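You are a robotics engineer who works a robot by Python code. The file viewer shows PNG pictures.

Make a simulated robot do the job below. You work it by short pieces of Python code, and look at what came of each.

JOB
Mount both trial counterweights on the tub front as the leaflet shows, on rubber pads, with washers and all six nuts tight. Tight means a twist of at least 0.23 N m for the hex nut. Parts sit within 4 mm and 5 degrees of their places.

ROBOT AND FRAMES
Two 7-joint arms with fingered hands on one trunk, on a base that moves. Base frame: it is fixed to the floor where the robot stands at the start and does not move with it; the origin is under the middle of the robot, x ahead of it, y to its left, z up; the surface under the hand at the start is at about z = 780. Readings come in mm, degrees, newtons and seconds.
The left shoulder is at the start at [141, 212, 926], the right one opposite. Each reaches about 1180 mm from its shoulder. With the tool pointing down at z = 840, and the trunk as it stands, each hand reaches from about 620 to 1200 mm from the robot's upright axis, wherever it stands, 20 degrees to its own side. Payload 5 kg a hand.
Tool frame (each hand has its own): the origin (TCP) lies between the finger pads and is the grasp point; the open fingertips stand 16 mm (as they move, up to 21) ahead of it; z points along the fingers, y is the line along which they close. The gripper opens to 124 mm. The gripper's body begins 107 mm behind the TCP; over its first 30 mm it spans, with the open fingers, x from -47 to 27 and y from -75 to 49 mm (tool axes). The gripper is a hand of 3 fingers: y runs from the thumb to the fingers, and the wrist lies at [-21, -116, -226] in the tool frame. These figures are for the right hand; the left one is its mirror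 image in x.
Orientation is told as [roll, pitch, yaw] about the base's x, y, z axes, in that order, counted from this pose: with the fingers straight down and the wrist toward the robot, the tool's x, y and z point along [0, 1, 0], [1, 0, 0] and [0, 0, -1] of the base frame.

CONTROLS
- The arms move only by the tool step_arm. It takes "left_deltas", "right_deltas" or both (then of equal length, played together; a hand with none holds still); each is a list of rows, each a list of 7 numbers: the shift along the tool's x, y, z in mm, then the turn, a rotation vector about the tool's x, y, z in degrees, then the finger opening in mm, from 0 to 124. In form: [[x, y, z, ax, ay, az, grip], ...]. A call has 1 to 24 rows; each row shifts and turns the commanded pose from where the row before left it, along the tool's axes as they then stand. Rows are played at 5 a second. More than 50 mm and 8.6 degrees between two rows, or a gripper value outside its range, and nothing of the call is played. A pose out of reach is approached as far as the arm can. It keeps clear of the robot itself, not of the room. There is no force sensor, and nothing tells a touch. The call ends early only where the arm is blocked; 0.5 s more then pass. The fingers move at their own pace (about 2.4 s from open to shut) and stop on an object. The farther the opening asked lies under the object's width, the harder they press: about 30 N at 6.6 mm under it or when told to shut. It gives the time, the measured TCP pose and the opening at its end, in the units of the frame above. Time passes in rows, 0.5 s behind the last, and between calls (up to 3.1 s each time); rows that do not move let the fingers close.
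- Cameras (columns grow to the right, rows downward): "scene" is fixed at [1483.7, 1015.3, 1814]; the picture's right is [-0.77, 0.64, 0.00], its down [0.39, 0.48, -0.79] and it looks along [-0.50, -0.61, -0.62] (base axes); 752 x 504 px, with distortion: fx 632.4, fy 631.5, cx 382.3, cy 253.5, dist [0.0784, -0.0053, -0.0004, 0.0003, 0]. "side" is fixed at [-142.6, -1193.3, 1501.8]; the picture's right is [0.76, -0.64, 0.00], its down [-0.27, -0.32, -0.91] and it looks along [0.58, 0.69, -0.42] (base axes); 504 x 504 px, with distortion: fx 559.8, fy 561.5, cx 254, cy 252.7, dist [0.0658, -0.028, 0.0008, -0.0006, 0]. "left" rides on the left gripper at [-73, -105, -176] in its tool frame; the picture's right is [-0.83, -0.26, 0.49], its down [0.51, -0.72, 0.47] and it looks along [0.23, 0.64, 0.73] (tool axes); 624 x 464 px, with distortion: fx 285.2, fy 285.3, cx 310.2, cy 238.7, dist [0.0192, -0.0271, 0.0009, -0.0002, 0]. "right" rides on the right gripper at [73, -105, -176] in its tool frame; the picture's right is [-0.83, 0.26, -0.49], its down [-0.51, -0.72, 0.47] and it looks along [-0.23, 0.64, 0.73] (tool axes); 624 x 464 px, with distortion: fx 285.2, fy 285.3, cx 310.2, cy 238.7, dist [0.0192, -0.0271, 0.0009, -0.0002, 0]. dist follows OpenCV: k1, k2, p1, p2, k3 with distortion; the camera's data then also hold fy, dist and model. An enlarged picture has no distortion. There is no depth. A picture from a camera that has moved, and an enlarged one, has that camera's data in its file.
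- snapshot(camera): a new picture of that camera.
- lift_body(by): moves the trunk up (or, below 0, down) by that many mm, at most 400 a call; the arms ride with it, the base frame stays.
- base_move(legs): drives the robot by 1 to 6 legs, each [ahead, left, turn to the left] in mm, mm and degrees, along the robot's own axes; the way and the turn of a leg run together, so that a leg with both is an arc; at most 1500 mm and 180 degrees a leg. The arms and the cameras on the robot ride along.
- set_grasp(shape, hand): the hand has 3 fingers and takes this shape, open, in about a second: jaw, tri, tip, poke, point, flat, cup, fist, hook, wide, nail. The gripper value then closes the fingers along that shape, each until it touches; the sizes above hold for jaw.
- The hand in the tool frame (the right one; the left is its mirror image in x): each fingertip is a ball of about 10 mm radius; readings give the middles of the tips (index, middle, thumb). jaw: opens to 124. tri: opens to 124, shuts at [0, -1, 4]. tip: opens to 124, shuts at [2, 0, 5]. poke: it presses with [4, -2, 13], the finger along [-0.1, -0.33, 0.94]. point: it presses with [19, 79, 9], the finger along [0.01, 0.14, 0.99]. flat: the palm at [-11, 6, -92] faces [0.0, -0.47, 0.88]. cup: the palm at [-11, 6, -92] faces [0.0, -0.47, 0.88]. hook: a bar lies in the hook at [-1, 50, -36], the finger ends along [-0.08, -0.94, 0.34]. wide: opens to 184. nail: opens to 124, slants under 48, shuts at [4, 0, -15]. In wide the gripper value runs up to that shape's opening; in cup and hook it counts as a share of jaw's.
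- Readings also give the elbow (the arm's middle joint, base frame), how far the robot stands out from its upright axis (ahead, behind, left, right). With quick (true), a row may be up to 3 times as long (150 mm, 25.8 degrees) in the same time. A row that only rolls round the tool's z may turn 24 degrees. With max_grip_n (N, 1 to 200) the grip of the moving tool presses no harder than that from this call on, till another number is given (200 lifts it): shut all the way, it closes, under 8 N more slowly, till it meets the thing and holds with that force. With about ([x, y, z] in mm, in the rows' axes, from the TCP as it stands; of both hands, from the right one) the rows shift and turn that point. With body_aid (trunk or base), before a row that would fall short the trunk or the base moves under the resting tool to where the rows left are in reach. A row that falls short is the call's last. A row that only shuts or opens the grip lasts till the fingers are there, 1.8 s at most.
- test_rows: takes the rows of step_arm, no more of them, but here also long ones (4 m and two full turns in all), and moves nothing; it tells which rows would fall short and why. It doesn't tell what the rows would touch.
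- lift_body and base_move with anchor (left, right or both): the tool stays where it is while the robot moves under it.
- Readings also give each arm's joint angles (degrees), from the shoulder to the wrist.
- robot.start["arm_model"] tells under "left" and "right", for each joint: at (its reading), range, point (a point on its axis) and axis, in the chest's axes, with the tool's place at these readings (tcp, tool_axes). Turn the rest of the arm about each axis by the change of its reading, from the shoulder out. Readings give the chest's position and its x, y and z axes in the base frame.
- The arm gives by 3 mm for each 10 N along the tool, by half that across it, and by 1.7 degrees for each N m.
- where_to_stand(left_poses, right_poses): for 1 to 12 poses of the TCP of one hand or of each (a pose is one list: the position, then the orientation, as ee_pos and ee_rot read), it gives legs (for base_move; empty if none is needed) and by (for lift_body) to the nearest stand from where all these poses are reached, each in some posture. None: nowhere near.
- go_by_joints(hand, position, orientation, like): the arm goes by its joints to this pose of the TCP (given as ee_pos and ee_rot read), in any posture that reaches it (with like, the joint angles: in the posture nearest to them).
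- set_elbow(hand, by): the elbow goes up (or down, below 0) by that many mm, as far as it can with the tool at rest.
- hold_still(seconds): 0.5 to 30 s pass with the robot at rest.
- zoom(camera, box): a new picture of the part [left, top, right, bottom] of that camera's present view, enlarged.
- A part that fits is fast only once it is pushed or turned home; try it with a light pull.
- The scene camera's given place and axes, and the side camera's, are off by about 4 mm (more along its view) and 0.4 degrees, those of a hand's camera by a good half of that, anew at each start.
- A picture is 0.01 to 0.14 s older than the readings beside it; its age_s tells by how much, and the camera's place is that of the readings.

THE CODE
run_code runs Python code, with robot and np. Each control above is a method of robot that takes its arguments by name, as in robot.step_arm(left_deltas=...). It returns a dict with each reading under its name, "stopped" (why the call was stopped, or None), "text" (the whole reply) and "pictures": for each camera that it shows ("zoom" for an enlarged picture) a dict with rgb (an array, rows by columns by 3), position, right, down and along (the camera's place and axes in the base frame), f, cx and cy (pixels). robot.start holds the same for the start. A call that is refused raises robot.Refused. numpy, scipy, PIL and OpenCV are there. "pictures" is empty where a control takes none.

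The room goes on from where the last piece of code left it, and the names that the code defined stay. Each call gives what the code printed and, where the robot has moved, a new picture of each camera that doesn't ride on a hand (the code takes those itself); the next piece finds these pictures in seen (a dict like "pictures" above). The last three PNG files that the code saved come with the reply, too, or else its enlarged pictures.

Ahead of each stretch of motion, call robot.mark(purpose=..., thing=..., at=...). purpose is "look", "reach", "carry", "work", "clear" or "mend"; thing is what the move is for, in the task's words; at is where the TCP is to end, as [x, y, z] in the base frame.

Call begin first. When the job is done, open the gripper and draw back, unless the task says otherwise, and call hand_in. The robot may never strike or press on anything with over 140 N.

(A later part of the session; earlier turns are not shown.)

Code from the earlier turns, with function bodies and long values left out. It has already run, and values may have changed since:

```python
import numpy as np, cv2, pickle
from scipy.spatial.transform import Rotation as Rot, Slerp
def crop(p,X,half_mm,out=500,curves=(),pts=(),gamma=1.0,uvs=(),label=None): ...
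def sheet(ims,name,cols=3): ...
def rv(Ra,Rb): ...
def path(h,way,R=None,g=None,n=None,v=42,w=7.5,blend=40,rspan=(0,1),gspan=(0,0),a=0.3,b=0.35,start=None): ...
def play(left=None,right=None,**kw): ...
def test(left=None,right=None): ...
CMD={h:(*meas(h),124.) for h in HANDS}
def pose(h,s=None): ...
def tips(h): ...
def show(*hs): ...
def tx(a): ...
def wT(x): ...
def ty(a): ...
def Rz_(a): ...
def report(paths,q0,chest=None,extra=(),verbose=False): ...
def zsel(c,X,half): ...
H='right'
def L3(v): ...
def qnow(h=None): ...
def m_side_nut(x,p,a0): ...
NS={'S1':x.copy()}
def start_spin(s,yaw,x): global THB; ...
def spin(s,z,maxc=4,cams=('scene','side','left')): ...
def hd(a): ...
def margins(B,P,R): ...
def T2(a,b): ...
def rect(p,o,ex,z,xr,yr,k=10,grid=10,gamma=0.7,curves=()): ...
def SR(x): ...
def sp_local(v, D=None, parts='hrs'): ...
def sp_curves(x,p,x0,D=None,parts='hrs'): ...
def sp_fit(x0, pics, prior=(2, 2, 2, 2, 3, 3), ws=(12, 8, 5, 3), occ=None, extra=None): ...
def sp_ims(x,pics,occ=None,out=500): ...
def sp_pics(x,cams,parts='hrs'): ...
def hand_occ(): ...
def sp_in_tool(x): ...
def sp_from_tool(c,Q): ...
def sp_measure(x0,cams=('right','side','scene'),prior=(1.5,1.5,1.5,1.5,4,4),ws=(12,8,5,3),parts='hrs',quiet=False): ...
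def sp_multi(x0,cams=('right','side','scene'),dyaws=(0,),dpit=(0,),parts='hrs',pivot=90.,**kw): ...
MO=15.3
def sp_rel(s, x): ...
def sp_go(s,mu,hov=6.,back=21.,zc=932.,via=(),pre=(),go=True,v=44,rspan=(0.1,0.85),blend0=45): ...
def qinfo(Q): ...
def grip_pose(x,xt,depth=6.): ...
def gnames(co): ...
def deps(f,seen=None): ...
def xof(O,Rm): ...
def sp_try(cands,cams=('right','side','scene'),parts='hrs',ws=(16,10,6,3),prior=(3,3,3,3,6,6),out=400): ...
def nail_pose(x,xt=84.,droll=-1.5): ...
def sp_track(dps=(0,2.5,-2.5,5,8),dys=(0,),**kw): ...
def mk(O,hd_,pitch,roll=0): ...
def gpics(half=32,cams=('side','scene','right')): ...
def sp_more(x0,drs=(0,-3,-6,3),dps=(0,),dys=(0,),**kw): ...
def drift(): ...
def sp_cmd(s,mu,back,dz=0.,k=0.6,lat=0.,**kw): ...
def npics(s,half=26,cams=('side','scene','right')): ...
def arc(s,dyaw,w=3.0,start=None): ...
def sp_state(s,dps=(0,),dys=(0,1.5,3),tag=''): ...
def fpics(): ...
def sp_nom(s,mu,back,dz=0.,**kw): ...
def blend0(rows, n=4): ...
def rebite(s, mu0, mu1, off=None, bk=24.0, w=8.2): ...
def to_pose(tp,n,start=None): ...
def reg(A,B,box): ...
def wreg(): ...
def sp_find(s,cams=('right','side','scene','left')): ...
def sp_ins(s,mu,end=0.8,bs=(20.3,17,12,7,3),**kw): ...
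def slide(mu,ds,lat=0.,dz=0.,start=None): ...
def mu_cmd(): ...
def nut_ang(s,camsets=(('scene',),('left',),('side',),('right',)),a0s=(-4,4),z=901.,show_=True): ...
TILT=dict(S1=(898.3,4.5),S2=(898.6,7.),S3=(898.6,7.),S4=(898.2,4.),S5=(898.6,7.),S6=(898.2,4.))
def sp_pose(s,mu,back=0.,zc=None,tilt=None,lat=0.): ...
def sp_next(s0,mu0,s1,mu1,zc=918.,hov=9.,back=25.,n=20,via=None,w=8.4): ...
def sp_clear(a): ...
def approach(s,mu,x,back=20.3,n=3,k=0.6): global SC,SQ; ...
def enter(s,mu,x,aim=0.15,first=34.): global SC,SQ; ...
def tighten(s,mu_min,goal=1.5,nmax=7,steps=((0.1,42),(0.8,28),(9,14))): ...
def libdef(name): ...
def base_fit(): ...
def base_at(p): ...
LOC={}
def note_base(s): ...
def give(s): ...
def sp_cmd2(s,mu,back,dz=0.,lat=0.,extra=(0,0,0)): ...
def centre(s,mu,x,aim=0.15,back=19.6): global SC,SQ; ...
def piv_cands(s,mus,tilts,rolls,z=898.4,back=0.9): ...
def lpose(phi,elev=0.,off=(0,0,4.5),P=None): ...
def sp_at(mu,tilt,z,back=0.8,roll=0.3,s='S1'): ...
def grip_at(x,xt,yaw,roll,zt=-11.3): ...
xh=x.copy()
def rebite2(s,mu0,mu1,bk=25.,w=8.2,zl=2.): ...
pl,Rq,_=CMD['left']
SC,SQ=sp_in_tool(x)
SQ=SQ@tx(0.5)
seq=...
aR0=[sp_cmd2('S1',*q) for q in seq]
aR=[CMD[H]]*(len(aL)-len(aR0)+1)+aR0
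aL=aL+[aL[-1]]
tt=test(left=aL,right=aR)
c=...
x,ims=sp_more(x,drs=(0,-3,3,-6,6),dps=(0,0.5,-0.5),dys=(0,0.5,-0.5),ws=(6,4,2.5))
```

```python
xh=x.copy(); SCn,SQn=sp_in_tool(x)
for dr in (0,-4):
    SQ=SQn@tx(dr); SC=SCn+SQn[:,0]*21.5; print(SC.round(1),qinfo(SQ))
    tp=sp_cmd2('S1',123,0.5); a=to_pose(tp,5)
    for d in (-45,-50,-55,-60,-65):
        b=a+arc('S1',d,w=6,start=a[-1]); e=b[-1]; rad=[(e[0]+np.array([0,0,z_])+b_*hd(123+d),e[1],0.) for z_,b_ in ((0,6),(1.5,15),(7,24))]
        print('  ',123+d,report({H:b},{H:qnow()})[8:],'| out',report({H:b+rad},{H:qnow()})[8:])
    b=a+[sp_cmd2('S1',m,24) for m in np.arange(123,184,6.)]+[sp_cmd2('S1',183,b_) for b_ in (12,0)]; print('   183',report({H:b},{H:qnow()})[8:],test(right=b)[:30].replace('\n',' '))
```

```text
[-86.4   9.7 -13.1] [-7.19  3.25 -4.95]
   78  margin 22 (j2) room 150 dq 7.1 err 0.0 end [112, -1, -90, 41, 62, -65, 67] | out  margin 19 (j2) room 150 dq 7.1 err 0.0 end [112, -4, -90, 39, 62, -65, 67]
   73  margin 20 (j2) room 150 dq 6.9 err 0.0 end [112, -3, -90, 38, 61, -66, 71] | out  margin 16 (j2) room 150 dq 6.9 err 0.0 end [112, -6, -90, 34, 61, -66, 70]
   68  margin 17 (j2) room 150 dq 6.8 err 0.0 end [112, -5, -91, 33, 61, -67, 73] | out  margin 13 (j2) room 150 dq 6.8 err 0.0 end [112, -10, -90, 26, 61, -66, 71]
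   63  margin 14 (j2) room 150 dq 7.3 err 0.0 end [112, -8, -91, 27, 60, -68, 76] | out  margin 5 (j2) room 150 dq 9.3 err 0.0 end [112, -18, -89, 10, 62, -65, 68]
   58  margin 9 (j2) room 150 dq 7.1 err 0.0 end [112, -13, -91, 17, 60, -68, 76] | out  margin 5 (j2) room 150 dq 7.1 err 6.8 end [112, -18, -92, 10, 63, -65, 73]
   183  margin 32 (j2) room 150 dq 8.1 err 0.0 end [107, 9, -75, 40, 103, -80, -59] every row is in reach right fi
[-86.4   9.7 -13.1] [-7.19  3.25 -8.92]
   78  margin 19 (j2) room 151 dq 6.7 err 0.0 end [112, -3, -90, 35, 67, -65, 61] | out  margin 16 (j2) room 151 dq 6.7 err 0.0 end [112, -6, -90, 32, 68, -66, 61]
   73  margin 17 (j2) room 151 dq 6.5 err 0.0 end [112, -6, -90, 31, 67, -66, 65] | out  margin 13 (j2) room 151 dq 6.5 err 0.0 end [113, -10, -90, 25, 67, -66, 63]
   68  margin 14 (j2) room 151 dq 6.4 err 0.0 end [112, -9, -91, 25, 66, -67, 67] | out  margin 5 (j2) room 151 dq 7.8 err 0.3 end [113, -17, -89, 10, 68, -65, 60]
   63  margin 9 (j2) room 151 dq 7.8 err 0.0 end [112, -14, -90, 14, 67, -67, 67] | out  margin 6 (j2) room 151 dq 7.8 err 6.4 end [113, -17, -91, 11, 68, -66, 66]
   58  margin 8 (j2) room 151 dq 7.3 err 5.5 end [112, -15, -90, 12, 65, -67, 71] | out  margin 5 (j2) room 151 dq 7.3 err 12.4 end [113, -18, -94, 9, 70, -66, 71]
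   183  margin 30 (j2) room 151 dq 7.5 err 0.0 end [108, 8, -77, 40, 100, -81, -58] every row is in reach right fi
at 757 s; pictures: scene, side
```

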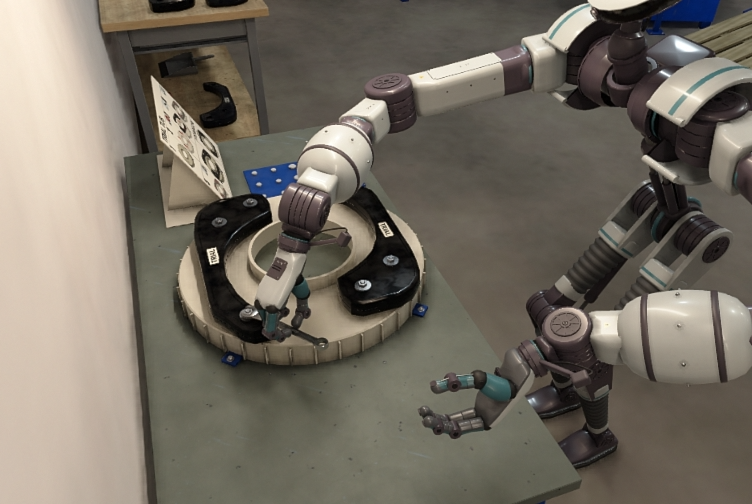

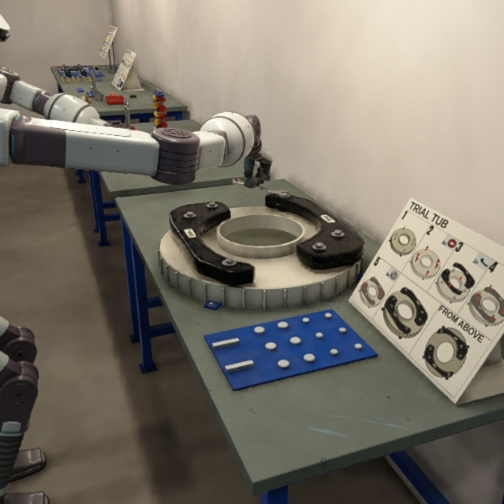

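```python
SQ=SQn@tx(-1.0); TILT['S1']=(898.9,4.6)
def with_sc(sl,back,mu=123.,dz=0.):
    global SC
    SC=SCn+SQn[:,0]*sl; return sp_cmd2('S1',mu,back,dz)
SC=SCn.copy(); e0=with_sc(0,0.3); a=[]
p0,Ra,_=CMD[H]; wv=Rot.from_matrix(e0[1]@Ra.T).as_rotvec()
for sl,u_,b_ in ((2,0.4,0.3),(7,0.8,0),(13,1,-0.8),(18.5,1,-1.5),(21.5,1,-2.0),(21.5,1,0.2)):
    q=with_sc(sl,b_); a.append((q[0]+(1-u_)*(p0-e0[0]),Rot.from_rotvec(wv*u_).as_matrix()@Ra,0.))
print([((q[0]-p0)@Ra).round(1).tolist() for q in a],rv(Ra,a[-1][1]).round(1))
robot.mark(purpose='mend',thing='spanner',at=L3(a[-1][0])); play(right=a); show(H)
c=[]
for z_,b_ in ((898.5,0),(899.7,0)): c+=piv_cands('S1',(121,123,125),(3.3,4.7),(0,-3),z=z_,back=b_)
x,ims=sp_try(c,ws=(10,6,3)); x,ims=sp_more(x,drs=(0,-3,3),dps=(0,0.5,-0.5),dys=(0,0.5,-0.5),ws=(6,4,2.5)); print(sp_rel('S1',x),np.round(give('S1'),2))
o=nut_ang('S1',(('scene',),('right',)))
sheet(ims[:2]+ims[3:4]+ims[6:7]+o+gpics(cams=('side','scene','right')),'b.png')
```

```text
[[-1.8, -0.0, -0.6], [-6.9, 0.5, -1.4], [-13.5, 1.3, -2.0], [-19.6, 2.2, -2.2], [-23.1, 2.8, -2.4], [-21.0, 2.0, -2.1]] [-0.5  6.2 -0.1]
right p [1059.4  189.5  898.7] rpy [ 6.9  7.8 11.5] dp [-0.91  7.73 -1.24] dr [-0.01  0.21  0.63] g 3.6 tips [[6.6, 12.3, -13.1], [-12.3, -3.3, -70.5], [5.9, -17.8, -14.1]] q [108, 10, -85, 56, 78, -58, 19] elb [576.0, -43.0, 1161.0]
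stop 281 t 758.1 chest [196.7, 361.3, 1240.0] base [142.7, 379.3, -18.7]
spanner [1087.1    99.26  899.9   107.45    5.1    -1.87] 349 466 world pitch 4.3 roll -3.3 in tool [-93.01   8.95 -13.62] yaw/pitch/roll [ -6.64   3.39 -10.59] tips [[98.4, -15.6, 2.6], [78.1, -8.2, 61.1], [101.1, 13.7, 9.1]]
spanner [1087.     99.24  899.98  107.41    5.22   -2.35] 378 467 world pitch 4.3 roll -3.8 in tool [-93.     8.85 -13.69] yaw/pitch/roll [ -6.61   3.42 -11.09] tips [[98.4, -15.6, 2.4], [78.0, -8.8, 61.0], [101.1, 13.6, 9.1]]
{'mu': np.float64(122.84), 'back': np.float64(-0.41), 'lat': np.float64(-0.37), 'z': np.float64(899.8), 'tilt': np.float64(3.12), 'roll': np.float64(-4.8)} [-1.38  5.97  1.06]
(('scene',), [1088.98, 99.73, 900.98, 29.72, 0.0, 0.0], array([-92.75,  10.72, -14.94]))
(('scene',), [1088.81, 99.92, 900.98, 33.71, 0.0, 0.0], array([-92.54,  10.6 , -14.89]))
(('right',), [1088.93, 96.81, 901.02, 33.57, 0.02, -0.04], array([-95.59,  10.1 , -15.23]))
(('right',), [1088.93, 96.8, 901.01, 34.04, 0.02, -0.03], array([-95.6 ,  10.09, -15.23]))
at 758 s; pictures: scene, side, b.png
```

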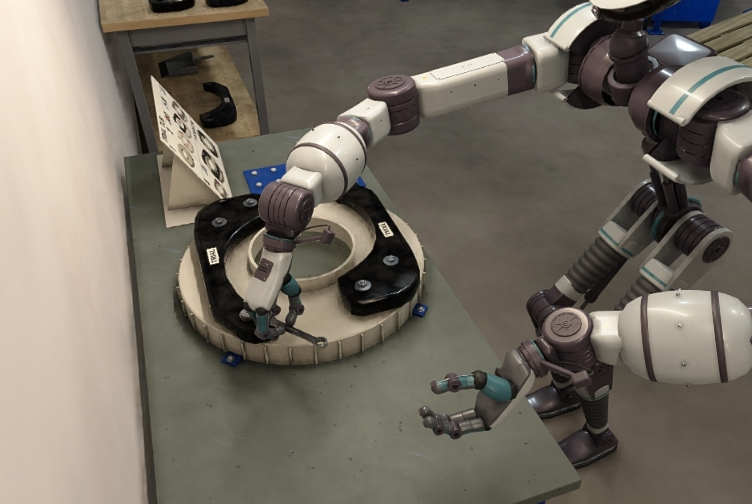

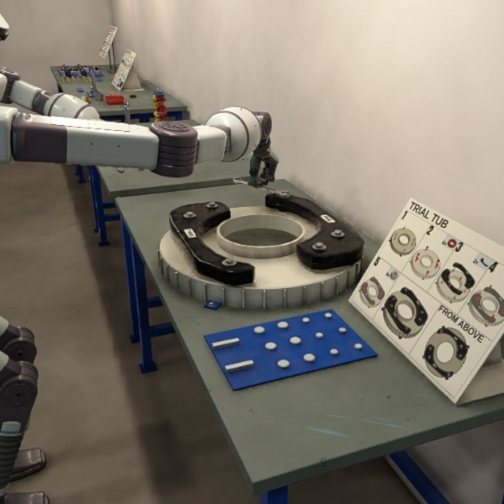

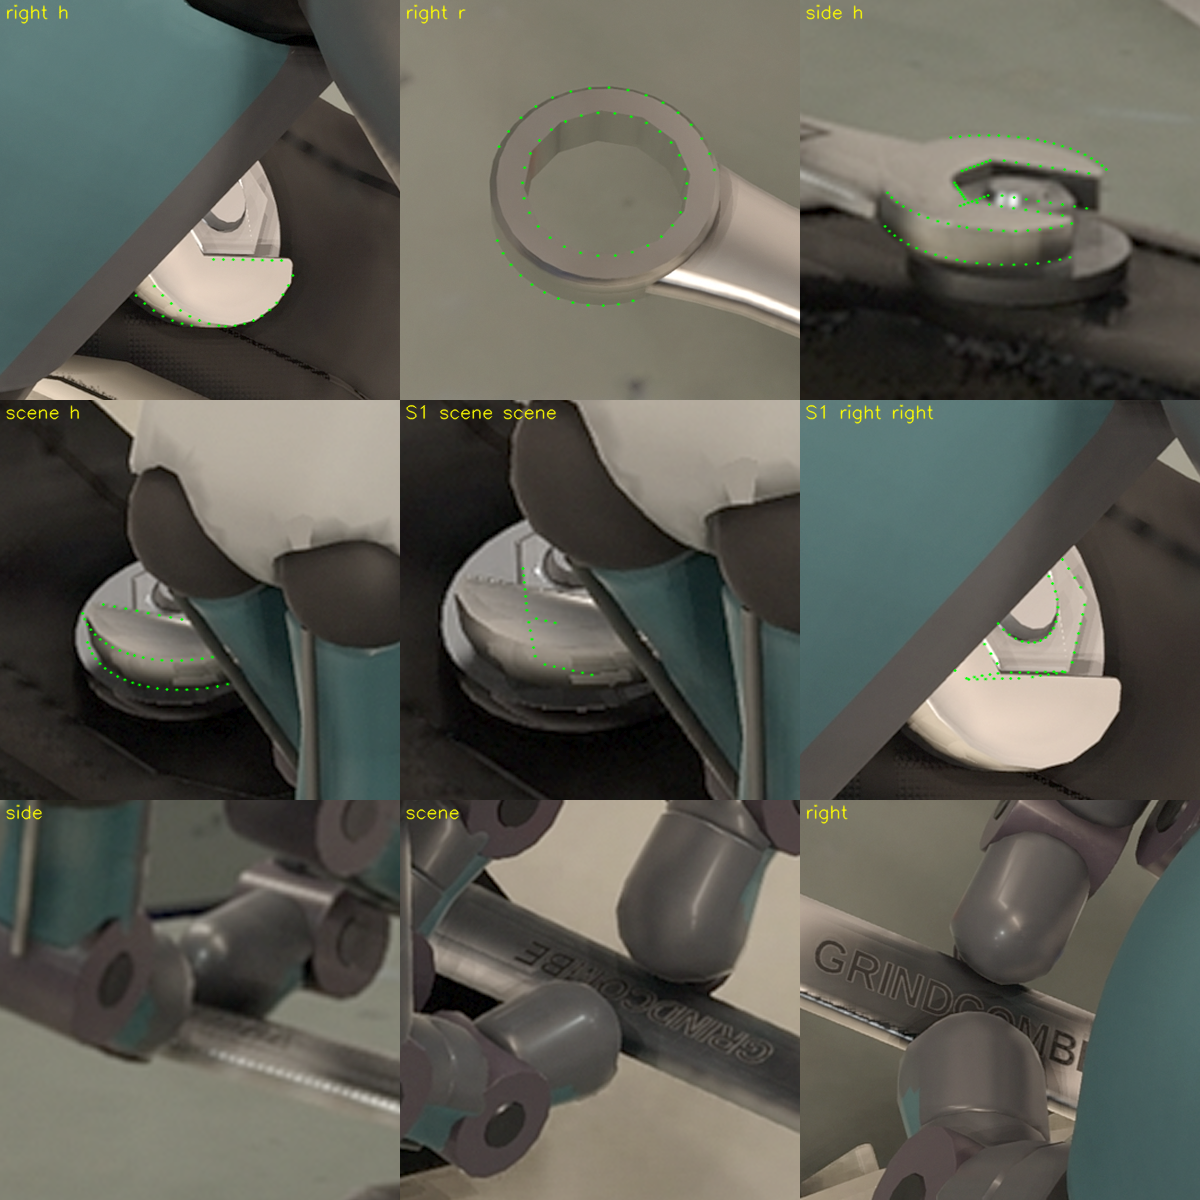

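```python
xh=x.copy(); p0,Ra,_=CMD[H]; dpn=pose(H)[0]-p0-base_at(p0)-np.sum(LOC['S1'],0)/(len(LOC['S1'])+1); print(dpn.round(2))
d=np.r_[dpn[:2],0]+0.6*hd(107.4)+[0,0,0.0]
a=[(p0+d*u_,Ra,0.) for u_ in (0.5,0.9,1)]
robot.mark(purpose='mend',thing='spanner',at=L3(a[-1][0])); play(right=a); show(H)
x,ims=sp_more(xh,drs=(0,3,6),dps=(0,1,-1),dys=(0,0.7,-0.7),ws=(8,5,3)); x,ims=sp_more(x,drs=(0,-2,2),ws=(5,3,2.5)); print(sp_rel('S1',x),np.round(give('S1'),2))
o=nut_ang('S1',(('side',),('right',)),a0s=(0,7))
sheet(ims[:2]+ims[3:4]+ims[6:7]+o+gpics(cams=('side','scene','right')),'b.png')
```

```text
[-0.47  6.1   1.05]
right p [1058.6  190.4  897.8] rpy [ 6.8  7.8 11.1] dp [-1.09  1.97 -2.14] dr [-0.1   0.24  0.24] g 3.3 tips [[6.6, 12.3, -13.1], [-12.3, -3.3, -70.5], [3.9, -18.3, -14.7]] q [108, 10, -85, 56, 77, -58, 20] elb [574.0, -43.0, 1157.0]
stop 282 t 758.9 chest [197.3, 360.3, 1240.7] base [142.8, 379.3, -18.8]
spanner [1086.61   99.51  899.91  107.37    4.49   -2.09] 372 468 world pitch 3.7 roll -3.3 in tool [-93.54   9.7  -14.61] yaw/pitch/roll [ -6.87   4.   -10.72] tips [[99.0, -15.3, 2.7], [78.1, -7.9, 61.1], [99.8, 14.6, 9.8]]
spanner [1086.6    99.53  899.92  107.39    4.48   -2.09] 374 467 world pitch 3.6 roll -3.3 in tool [-93.51   9.7  -14.61] yaw/pitch/roll [ -6.88   4.01 -10.71] tips [[98.9, -15.3, 2.7], [78.1, -7.9, 61.1], [99.8, 14.6, 9.9]]
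{'mu': np.float64(122.78), 'back': np.float64(0.06), 'lat': np.float64(-0.19), 'z': np.float64(899.77), 'tilt': np.float64(2.64), 'roll': np.float64(-4.17)} [0.49 0.52 0.15]
(('side',), [1088.71, 96.85, 901.08, 34.83, 0.06, 0.01], array([-96.37,  11.08, -16.32]))
(('side',), [1088.6, 96.96, 901.13, 35.13, 0.04, 0.01], array([-96.24,  10.99, -16.35]))
(('right',), [1088.3, 97.14, 900.99, 32.86, 0.01, -0.03], array([-96.03,  10.74, -16.15]))
(('right',), [1088.27, 97.13, 901.0, 33.34, 0.01, -0.03], array([-96.02,  10.71, -16.15]))
at 759 s; pictures: scene, side, b.png
```

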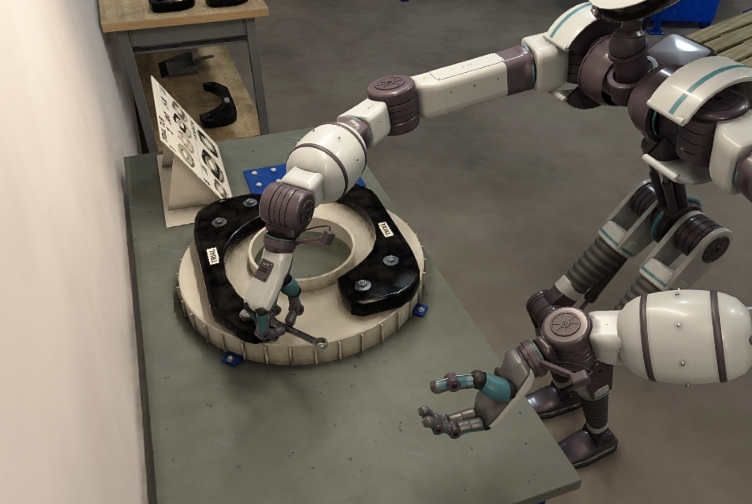

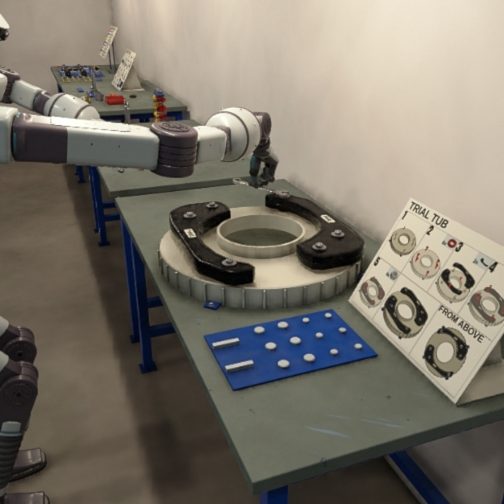

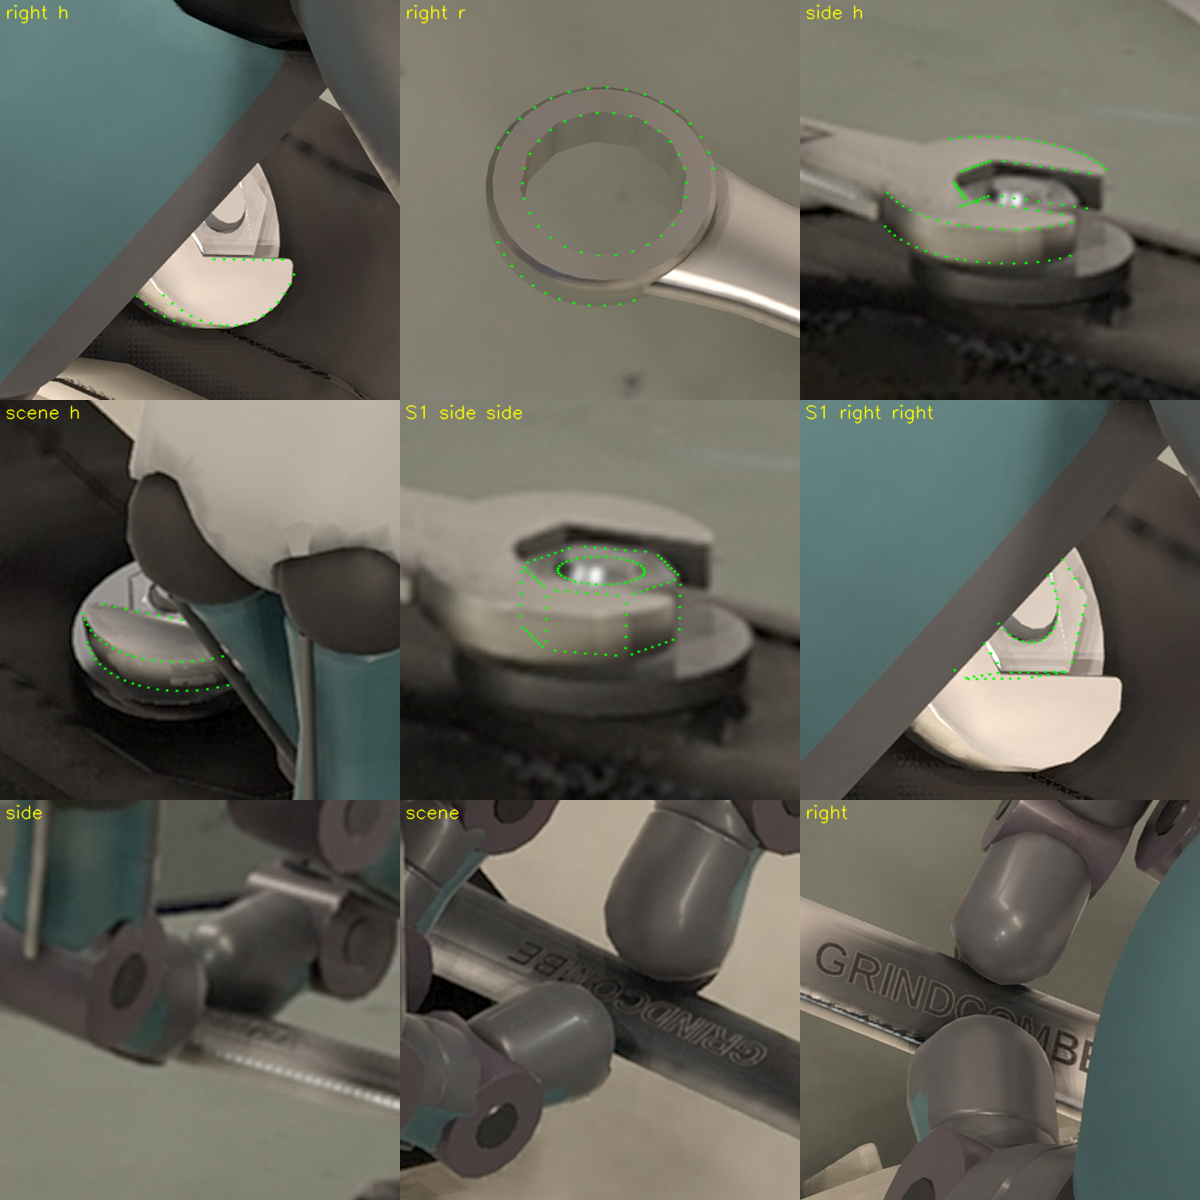

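```python
xh=x.copy(); Rs=Rz_(122.8)@ty(-3.5)@Rz_(-MO); RING=np.array(xh[:3])+SR(xh)@np.array([187.7,0,0]); print(RING.round(1))
offL=pose('left')[0]-CMD['left'][0]; print(offL)
for phi in (-26,-38,-50):
    p,Rl=lpose(phi,12,off=(1,0.5,3.)); p=p-offL
    aL=path('left',[p-Rl[:,2]*60+[0,25,6],p],Rl,40,n=12,v=45,blend=70,a=0.35,b=0.55,rspan=(0,0.8))
    print(phi,len(aL),rv(CMD['left'][1],Rl).round(0),report({'left':aL,'right':[CMD[H]]*len(aL)},{'left':qnow('left'),'right':qnow()}),test(left=aL)[:22].replace('\n',' '))
    W=np.array([[q[0]+q[1]@np.array(v) for v in ((-25,85,-50),(35,85,-50),(-25,60,-110),(35,60,-110),(30,40,10))] for q in aL]).reshape(-1,3); rr=np.hypot(*(W[:,:2]-[860.5,-46]).T); print('   lowest',W[:,2].min().round(),'nearest r',rr.min().round())
```

```text
[1030.3  278.2  911.9]
[-3.87 -1.77  0.4 ]
-26 12 [-2.  5. -0.]  | left margin 24 (j4) room 89 dq 4.3 err 0.0 end [103, 49, -101, 107, 5, -51, -91] | right margin 33 (j2) room 158 dq 0.2 err 0.0 end [109, 10, -85, 56, 77, -58, 20] | gap 136 every row is in reach 
   lowest 818.0 nearest r 339.0
-38 12 [ -2.   6. -12.]  | left margin 24 (j4) room 127 dq 3.6 err 0.0 end [105, 53, -104, 106, 6, -35, -96] | right margin 33 (j2) room 158 dq 0.2 err 0.0 end [109, 10, -85, 56, 77, -58, 20] | gap 145 every row is in reach 
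   lowest 819.0 nearest r 339.0
-50 12 [ -2.   7. -24.]  | left margin 24 (j4) room 152 dq 3.4 err 0.0 end [109, 55, -108, 102, 9, -18, -102] | right margin 33 (j2) room 158 dq 0.2 err 0.0 end [109, 10, -85, 56, 77, -58, 20] | gap 155 every row is in reach 
   lowest 819.0 nearest r 338.0
at 759 s; pictures: scene, side
```

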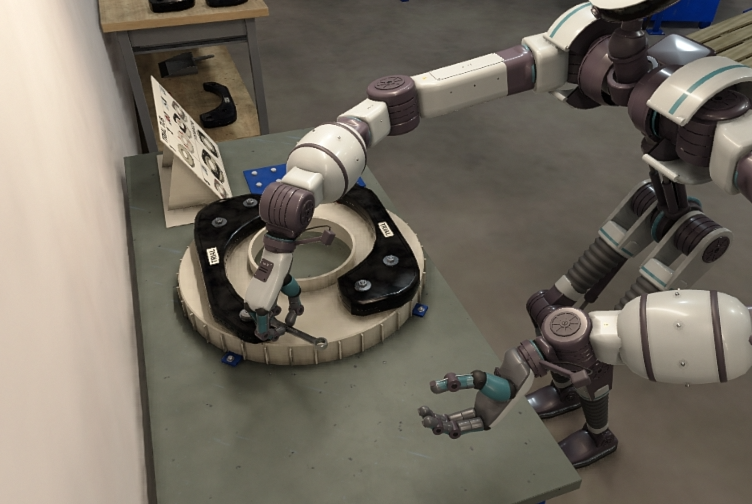

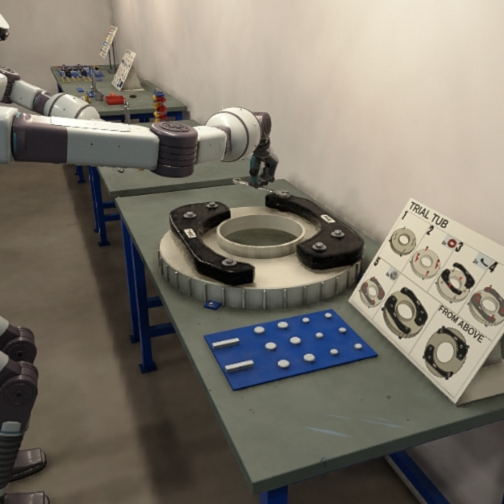

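```python
p,Rl=lpose(-32,12,off=(1,0.5,3.)); p=p-np.array([-4.1,-2.5,0.])
aL=path('left',[p-Rl[:,2]*60+[0,25,6],p],Rl,34,n=13,v=45,blend=70,a=0.35,b=0.6,rspan=(0,0.8),gspan=(0.3,1.0))
gs=[46]*(len(aL)-3)+[42,38,34]; aL=[(q[0],q[1],float(g_)) for q,g_ in zip(aL,gs)]
robot.mark(purpose='mend',thing='spanner',at=L3(aL[-1][0])); play(left=aL); show()
x,ims=sp_more(xh,drs=(0,3,-3),dps=(0,1,-1),dys=(0,0.7,-0.7),ws=(8,5,3)); print(sp_rel('S1',x))
RG=np.array(x[:3])+SR(x)@np.array([187.7,0,0]); PL,RL_=pose('left'); print('ring in left tool',((RG-PL)@RL_).round(1))
o=[]
for c_ in ('left','scene','side','right'):
    pz=zsel(c_,RG,70); o.append(crop(pz,RG,55,out=400,gamma=0.7,label=c_,pts=[RG]))
sheet(o,'a.png',cols=2)
```

```text
left p [1027.6  282.2  912.2] rpy [-169.5   81.   -21.5] dp [-4.75 -0.93  0.32] dr [ 0.13 -0.07  0.07] g 37.9 tips [[-7.6, 26.8, 5.6], [14.5, 27.0, 5.4], [-0.2, -28.9, 3.9]] q [104, 52, -103, 107, 5, -44, -93] elb [692.0, 787.0, 1144.0]
right p [1058.3  189.7  898.2] rpy [ 6.7  7.8 11. ] dp [-1.38  1.2  -1.81] dr [-0.16  0.22  0.16] g 3.7 tips [[7.0, 11.6, -13.0], [-12.3, -3.3, -70.5], [5.7, -18.4, -14.4]] q [109, 10, -85, 56, 77, -58, 20] elb [574.0, -44.0, 1154.0]
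stop 283 t 761.9 chest [197.1, 359.7, 1240.2] base [142.7, 379.3, -18.7]
spanner [1086.52   99.4   899.96  107.43    4.35   -1.8 ] 351 457 world pitch 3.6 roll -3.0 in tool [-92.96  10.2  -14.21] yaw/pitch/roll [ -6.99   3.99 -10.39] tips [[98.9, -14.3, 3.3], [77.6, -7.2, 61.5], [101.2, 14.9, 10.0]]
{'mu': np.float64(122.82), 'back': np.float64(-0.01), 'lat': np.float64(-0.04), 'z': np.float64(899.81), 'tilt': np.float64(2.68), 'roll': np.float64(-3.86)}
ring in left tool [2.2 1.1 4.2]
at 762 s; pictures: scene, side, a.png
```

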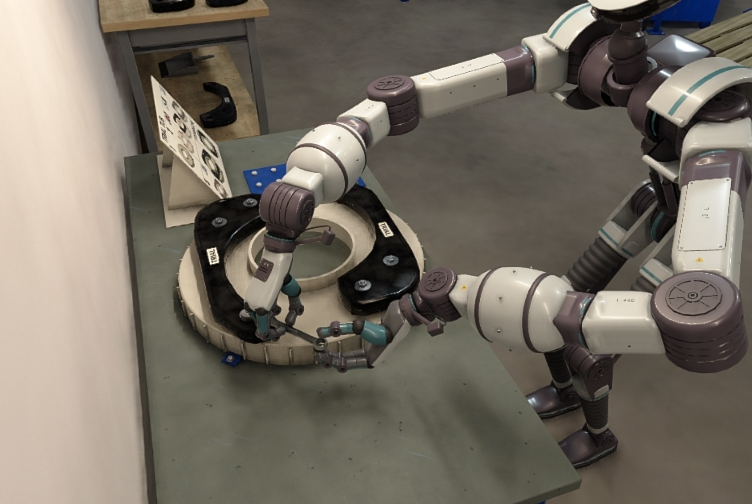

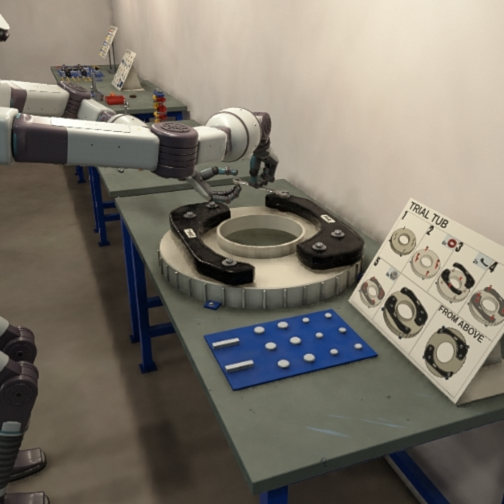

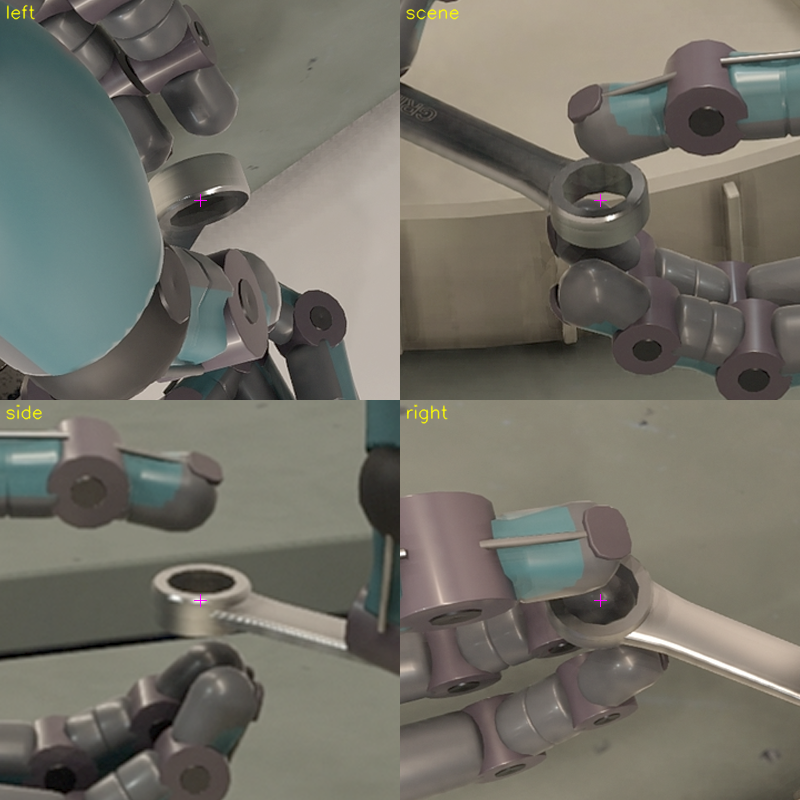

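```python
d=RL_@(((RG-PL)@RL_)-np.array([0.7,0.3,2.8])); pl,Rq,_=CMD['left']
robot.mark(purpose='mend',thing='spanner',at=L3(pl+d)); play(left=[(pl+d,Rq,28.),(pl+d,Rq,0.)],max_grip_n=9); show()
x,ims=sp_more(x,drs=(0,3,-3),dps=(0,1,-1),dys=(0,0.7,-0.7),ws=(8,5,3)); print(sp_rel('S1',x))
RG=np.array(x[:3])+SR(x)@np.array([187.7,0,0]); PL,RL_=pose('left'); print('ring in left tool',((RG-PL)@RL_).round(1),'left tips in spanner',((tips('left')-x[:3])@SR(x)).round(1))
o=[]
for c_ in ('left','scene','side','right'):
    pz=zsel(c_,RG,70); o.append(crop(pz,RG,55,out=400,gamma=0.7,label=c_,pts=[RG]))
sheet(o,'a.png',cols=2)
```

```text
left p [1028.1  278.7  912.1] rpy [-169.    81.1  -21. ] dp [-4.73 -2.33  0.79] dr [ 0.22 -0.04  0.07] g 8.0 tips [[-7.5, 13.6, 3.7], [16.7, 14.8, 5.2], [-0.8, -10.6, 2.5]] q [105, 51, -103, 107, 5, -44, -93] elb [697.0, 785.0, 1146.0]
right p [1058.2  189.7  898.3] rpy [ 6.8  7.8 11. ] dp [-1.45  1.2  -1.69] dr [-0.1   0.22  0.19] g 3.9 tips [[8.0, 10.9, -14.7], [-12.3, -3.3, -70.5], [5.7, -18.4, -14.4]] q [109, 10, -85, 56, 77, -58, 20] elb [574.0, -44.0, 1154.0]
stop 284 t 764.2 chest [197.1, 359.4, 1240.2] base [142.7, 379.4, -18.7]
spanner [1086.54   99.25  900.    107.4     4.55   -2.19] 301 436 world pitch 3.7 roll -3.4 in tool [-93.14  10.2  -14.24] yaw/pitch/roll [ -6.95   3.97 -10.81] tips [[100.0, -14.1, 4.9], [77.8, -7.6, 61.4], [101.3, 14.9, 10.0]]
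{'mu': np.float64(122.8), 'back': np.float64(-0.15), 'lat': np.float64(0.02), 'z': np.float64(899.85), 'tilt': np.float64(2.65), 'roll': np.float64(-4.3)}
ring in left tool [-0.4  0.4  2.2] left tips in spanner [[189.1  -7.2 -13.2]
 [172.   10.1 -12.7]
 [189.5   0.1  10.9]]
at 764 s; pictures: scene, side, a.png
```

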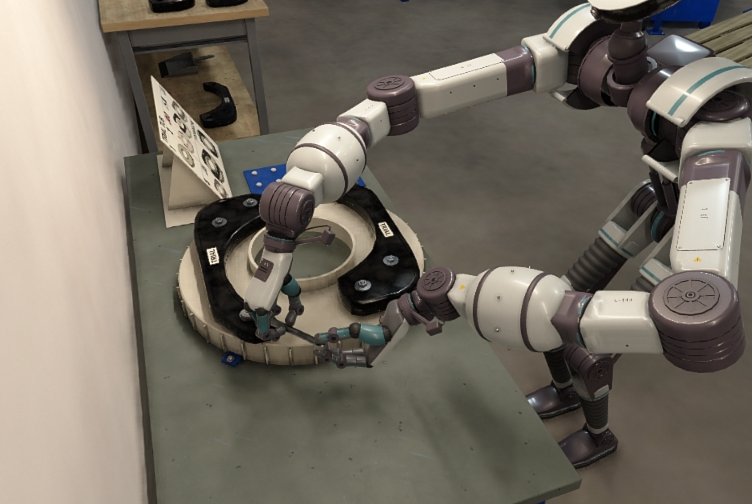

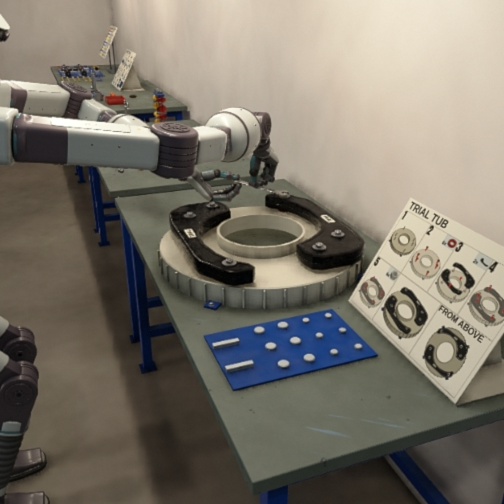

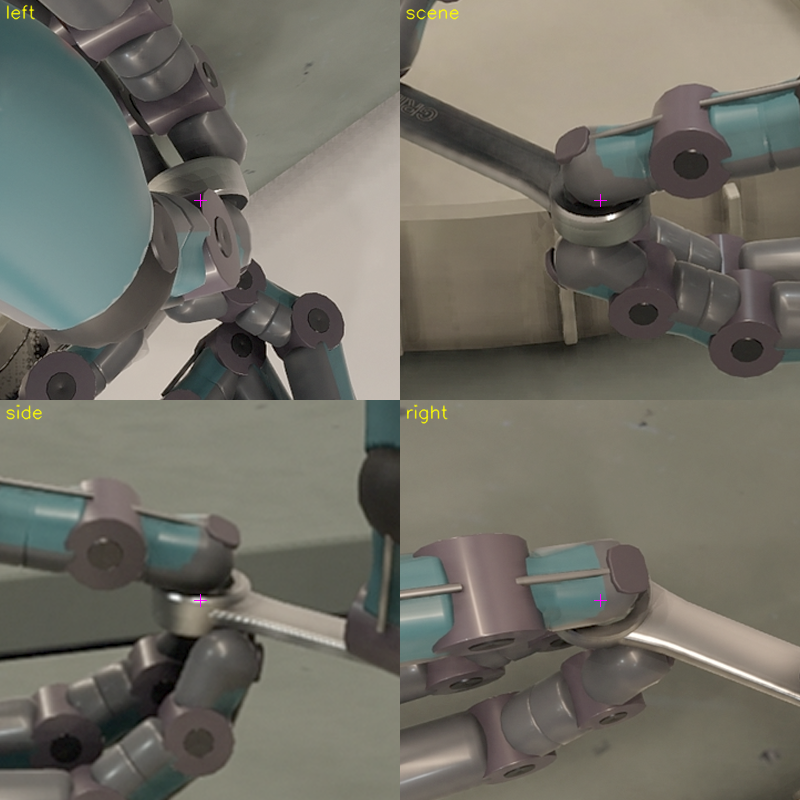

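```python
xh=x.copy()
xg=sp_at(122.8,4.0,898.6,back=0.3,roll=-1.5); t,R,Q=grip_at(xg,90.5,-3,3.0,zt=-11.0); t=t-base_at(t)-np.array([-0.5,-0.1,-0.4])
p0,Ra,_=CMD[H]; wv=Rot.from_matrix(R@Ra.T).as_rotvec(); print(((t-p0)@Ra).round(1),rv(Ra,R).round(1))
aR=[(p0+(t-p0)*u_,Rot.from_rotvec(wv*u_).as_matrix()@Ra,24.) for u_ in (0,0.25,0.62,0.9,1)]
robot.mark(purpose='mend',thing='spanner',at=L3(t)); play(right=aR); show()
c=[]
for z_ in (897,898.5,900): c+=piv_cands('S1',(122.8,),(2.7,3.5,4.5),(0,-4),z=z_,back=0.3)
x,ims=sp_try(c,ws=(8,5,3)); x,ims=sp_more(x,drs=(0,-2,2,4),dps=(0,0.4,-0.4),ws=(6,4,2.5)); print(sp_rel('S1',x))
sheet(ims[:2]+ims[3:5]+ims[6:8]+gpics(cams=('side','scene','right')),'b.png')
```

```text
[-7.5  0.3  2.8] [ -0.1 -11.1   3.2]
left p [1027.4  279.3  911.1] rpy [-168.9   81.2  -21. ] dp [-5.41 -1.78 -0.26] dr [0.27 0.08 0.07] g 7.6 tips [[-9.1, 14.4, 5.3], [16.3, 14.3, 4.0], [-0.8, -10.6, 2.5]] q [104, 51, -103, 107, 5, -44, -93] elb [696.0, 787.0, 1145.0]
right p [1060.1  182.8  894.4] rpy [ 4.5 -2.8 13.9] dp [-0.74  1.43 -1.95] dr [-0.03  0.44 -0.02] g 25.0 tips [[5.3, 23.3, -14.5], [-13.7, -3.6, -56.9], [2.7, -22.2, -17.5]] q [107, 16, -86, 66, 70, -48, 24] elb [553.0, -82.0, 1144.0]
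stop 285 t 766.6 chest [195.9, 360.6, 1241.6] base [142.7, 379.4, -18.7]
spanner [1086.37   99.32  899.99  107.33    4.37   -2.39] 337 483 world pitch 3.5 roll -3.6 in tool [-86.69   5.69 -12.13] yaw/pitch/roll [-3.37  0.83 -0.57] tips [[90.7, -23.0, 3.5], [72.8, 4.6, 45.9], [90.8, 22.5, 6.9]]
spanner [1086.42   99.29  899.97  107.35    4.45   -2.58] 349 479 world pitch 3.5 roll -3.8 in tool [-86.73   5.73 -12.11] yaw/pitch/roll [-3.4   0.81 -0.78] tips [[90.8, -23.0, 3.4], [72.8, 4.4, 45.9], [90.8, 22.5, 7.0]]
{'mu': np.float64(122.74), 'back': np.float64(-0.05), 'lat': np.float64(0.1), 'z': np.float64(899.84), 'tilt': np.float64(2.35), 'roll': np.float64(-4.57)}
at 767 s; pictures: scene, side, b.png
```

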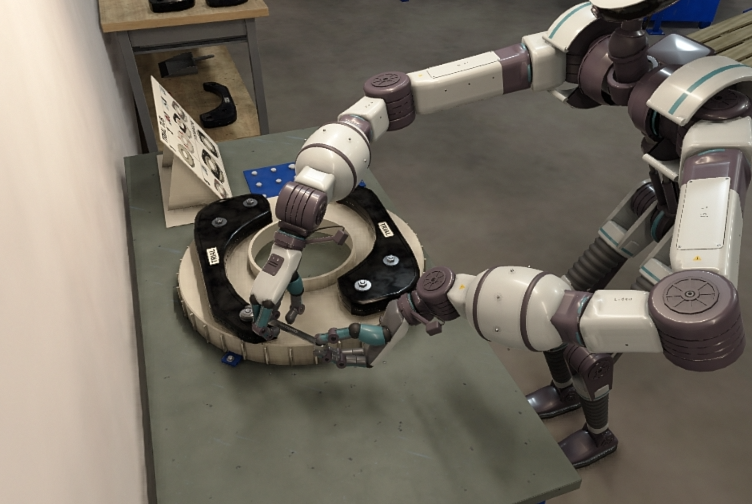

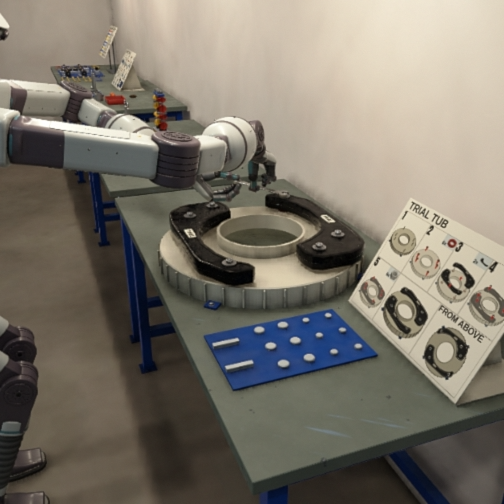

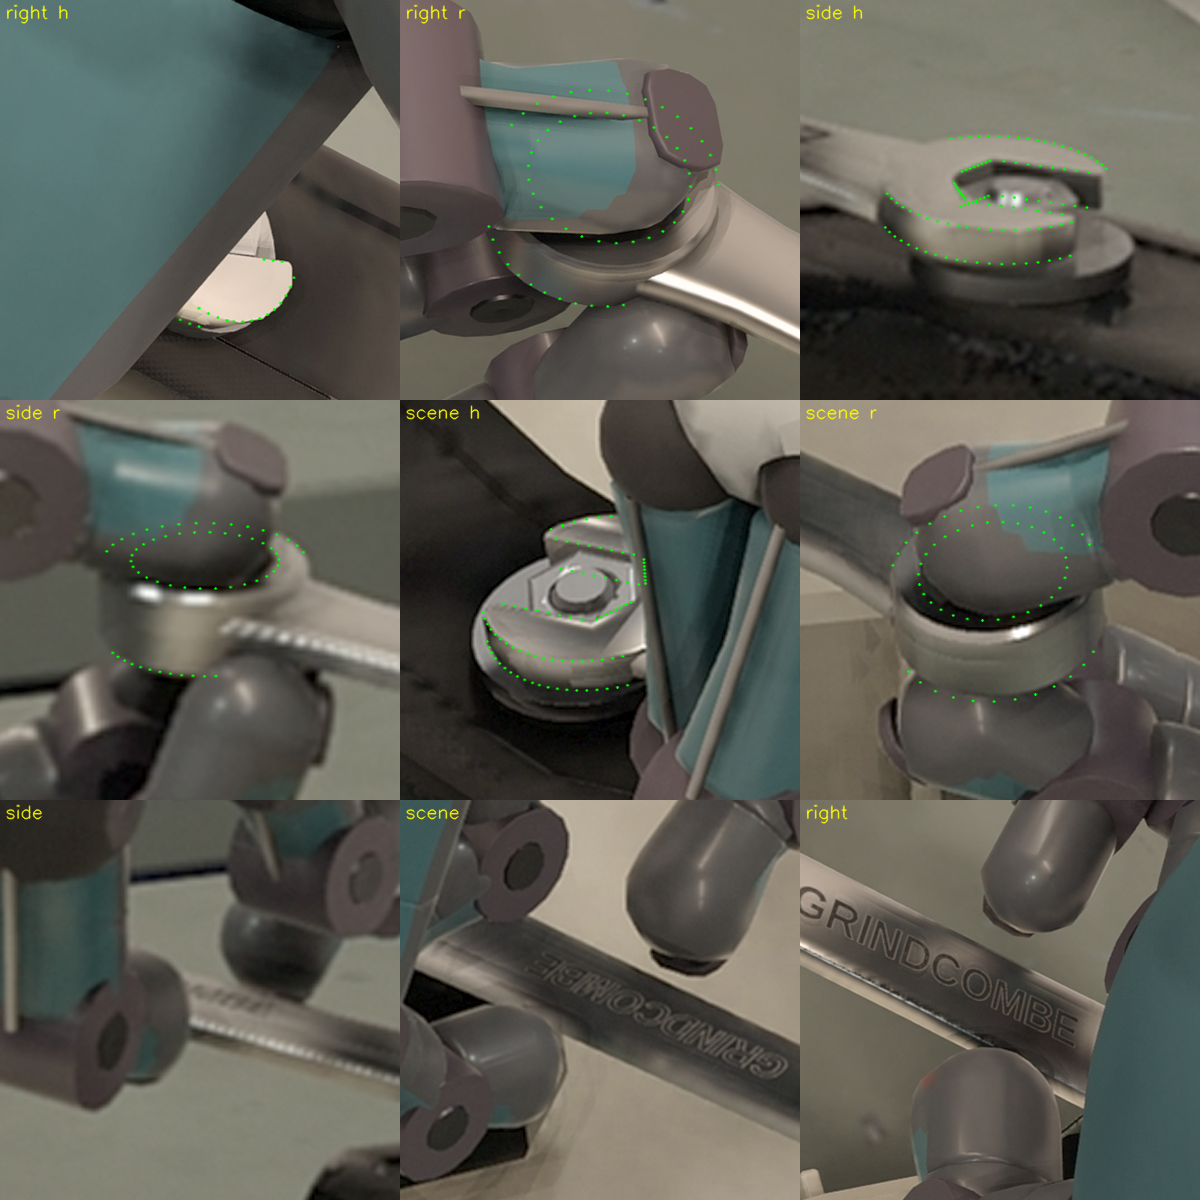

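```python
xh=x.copy(); p0,Ra,_=CMD[H]
Gc=p0+Ra@np.array([4,0,-11.]); Rb=Rot.from_rotvec(np.radians(-1.8)*SR(xh)[:,0]).as_matrix()@Ra
print('in-tool roll then',qinfo((Rb@Ra.T@pose(H)[1]).T@SR(xh)))
pb=Gc-Rb@np.array([4,0,-11.])+[0,0,-0.9]+Ra@np.array([0,0.5,0])
robot.mark(purpose='mend',thing='spanner',at=L3(pb)); play(right=[(pb,Rb,24.),(pb,Rb,0.)],max_grip_n=18); show()
x,ims=sp_more(xh,drs=(0,-2,2,4),dps=(0,0.4,-0.4),dys=(0,0.5,-0.5),ws=(6,4,2.5)); print(sp_rel('S1',x))
sheet(ims[:2]+ims[3:5]+ims[6:8]+gpics(cams=('side','scene','right')),'b.png')
```

```text
in-tool roll then [-3.4   0.81  1.02]
left p [1027.8  280.1  910.4] rpy [-168.7   81.3  -20.7] dp [-5.01 -0.93 -0.94] dr [0.33 0.13 0.13] g 7.4 tips [[-7.4, 13.3, 5.3], [16.3, 14.3, 4.0], [-0.8, -10.6, 2.5]] q [104, 51, -103, 107, 5, -44, -93] elb [695.0, 784.0, 1146.0]
right p [1060.8  183.5  895.4] rpy [ 4.7 -4.6 13.8] dp [-0.93  1.89 -0.06] dr [0.06 0.49 0.02] g 10.2 tips [[5.8, 12.4, -13.6], [-13.3, -5.3, -63.3], [2.9, -17.9, -17.4]] q [106, 16, -86, 67, 68, -46, 25] elb [549.0, -86.0, 1141.0]
stop 286 t 768.4 chest [195.7, 360.5, 1241.6] base [142.7, 379.4, -18.7]
spanner [1086.39   99.15  899.86  107.43    4.52   -2.87] 340 474 world pitch 3.4 roll -4.1 in tool [-87.43   5.09 -11.22] yaw/pitch/roll [-3.46  0.93  0.69] tips [[92.6, -12.9, 4.0], [73.8, 6.6, 53.2], [91.4, 17.6, 7.4]]
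{'mu': np.float64(122.82), 'back': np.float64(-0.15), 'lat': np.float64(0.2), 'z': np.float64(899.73), 'tilt': np.float64(2.25), 'roll': np.float64(-4.86)}
at 768 s; pictures: scene, side, b.png
```

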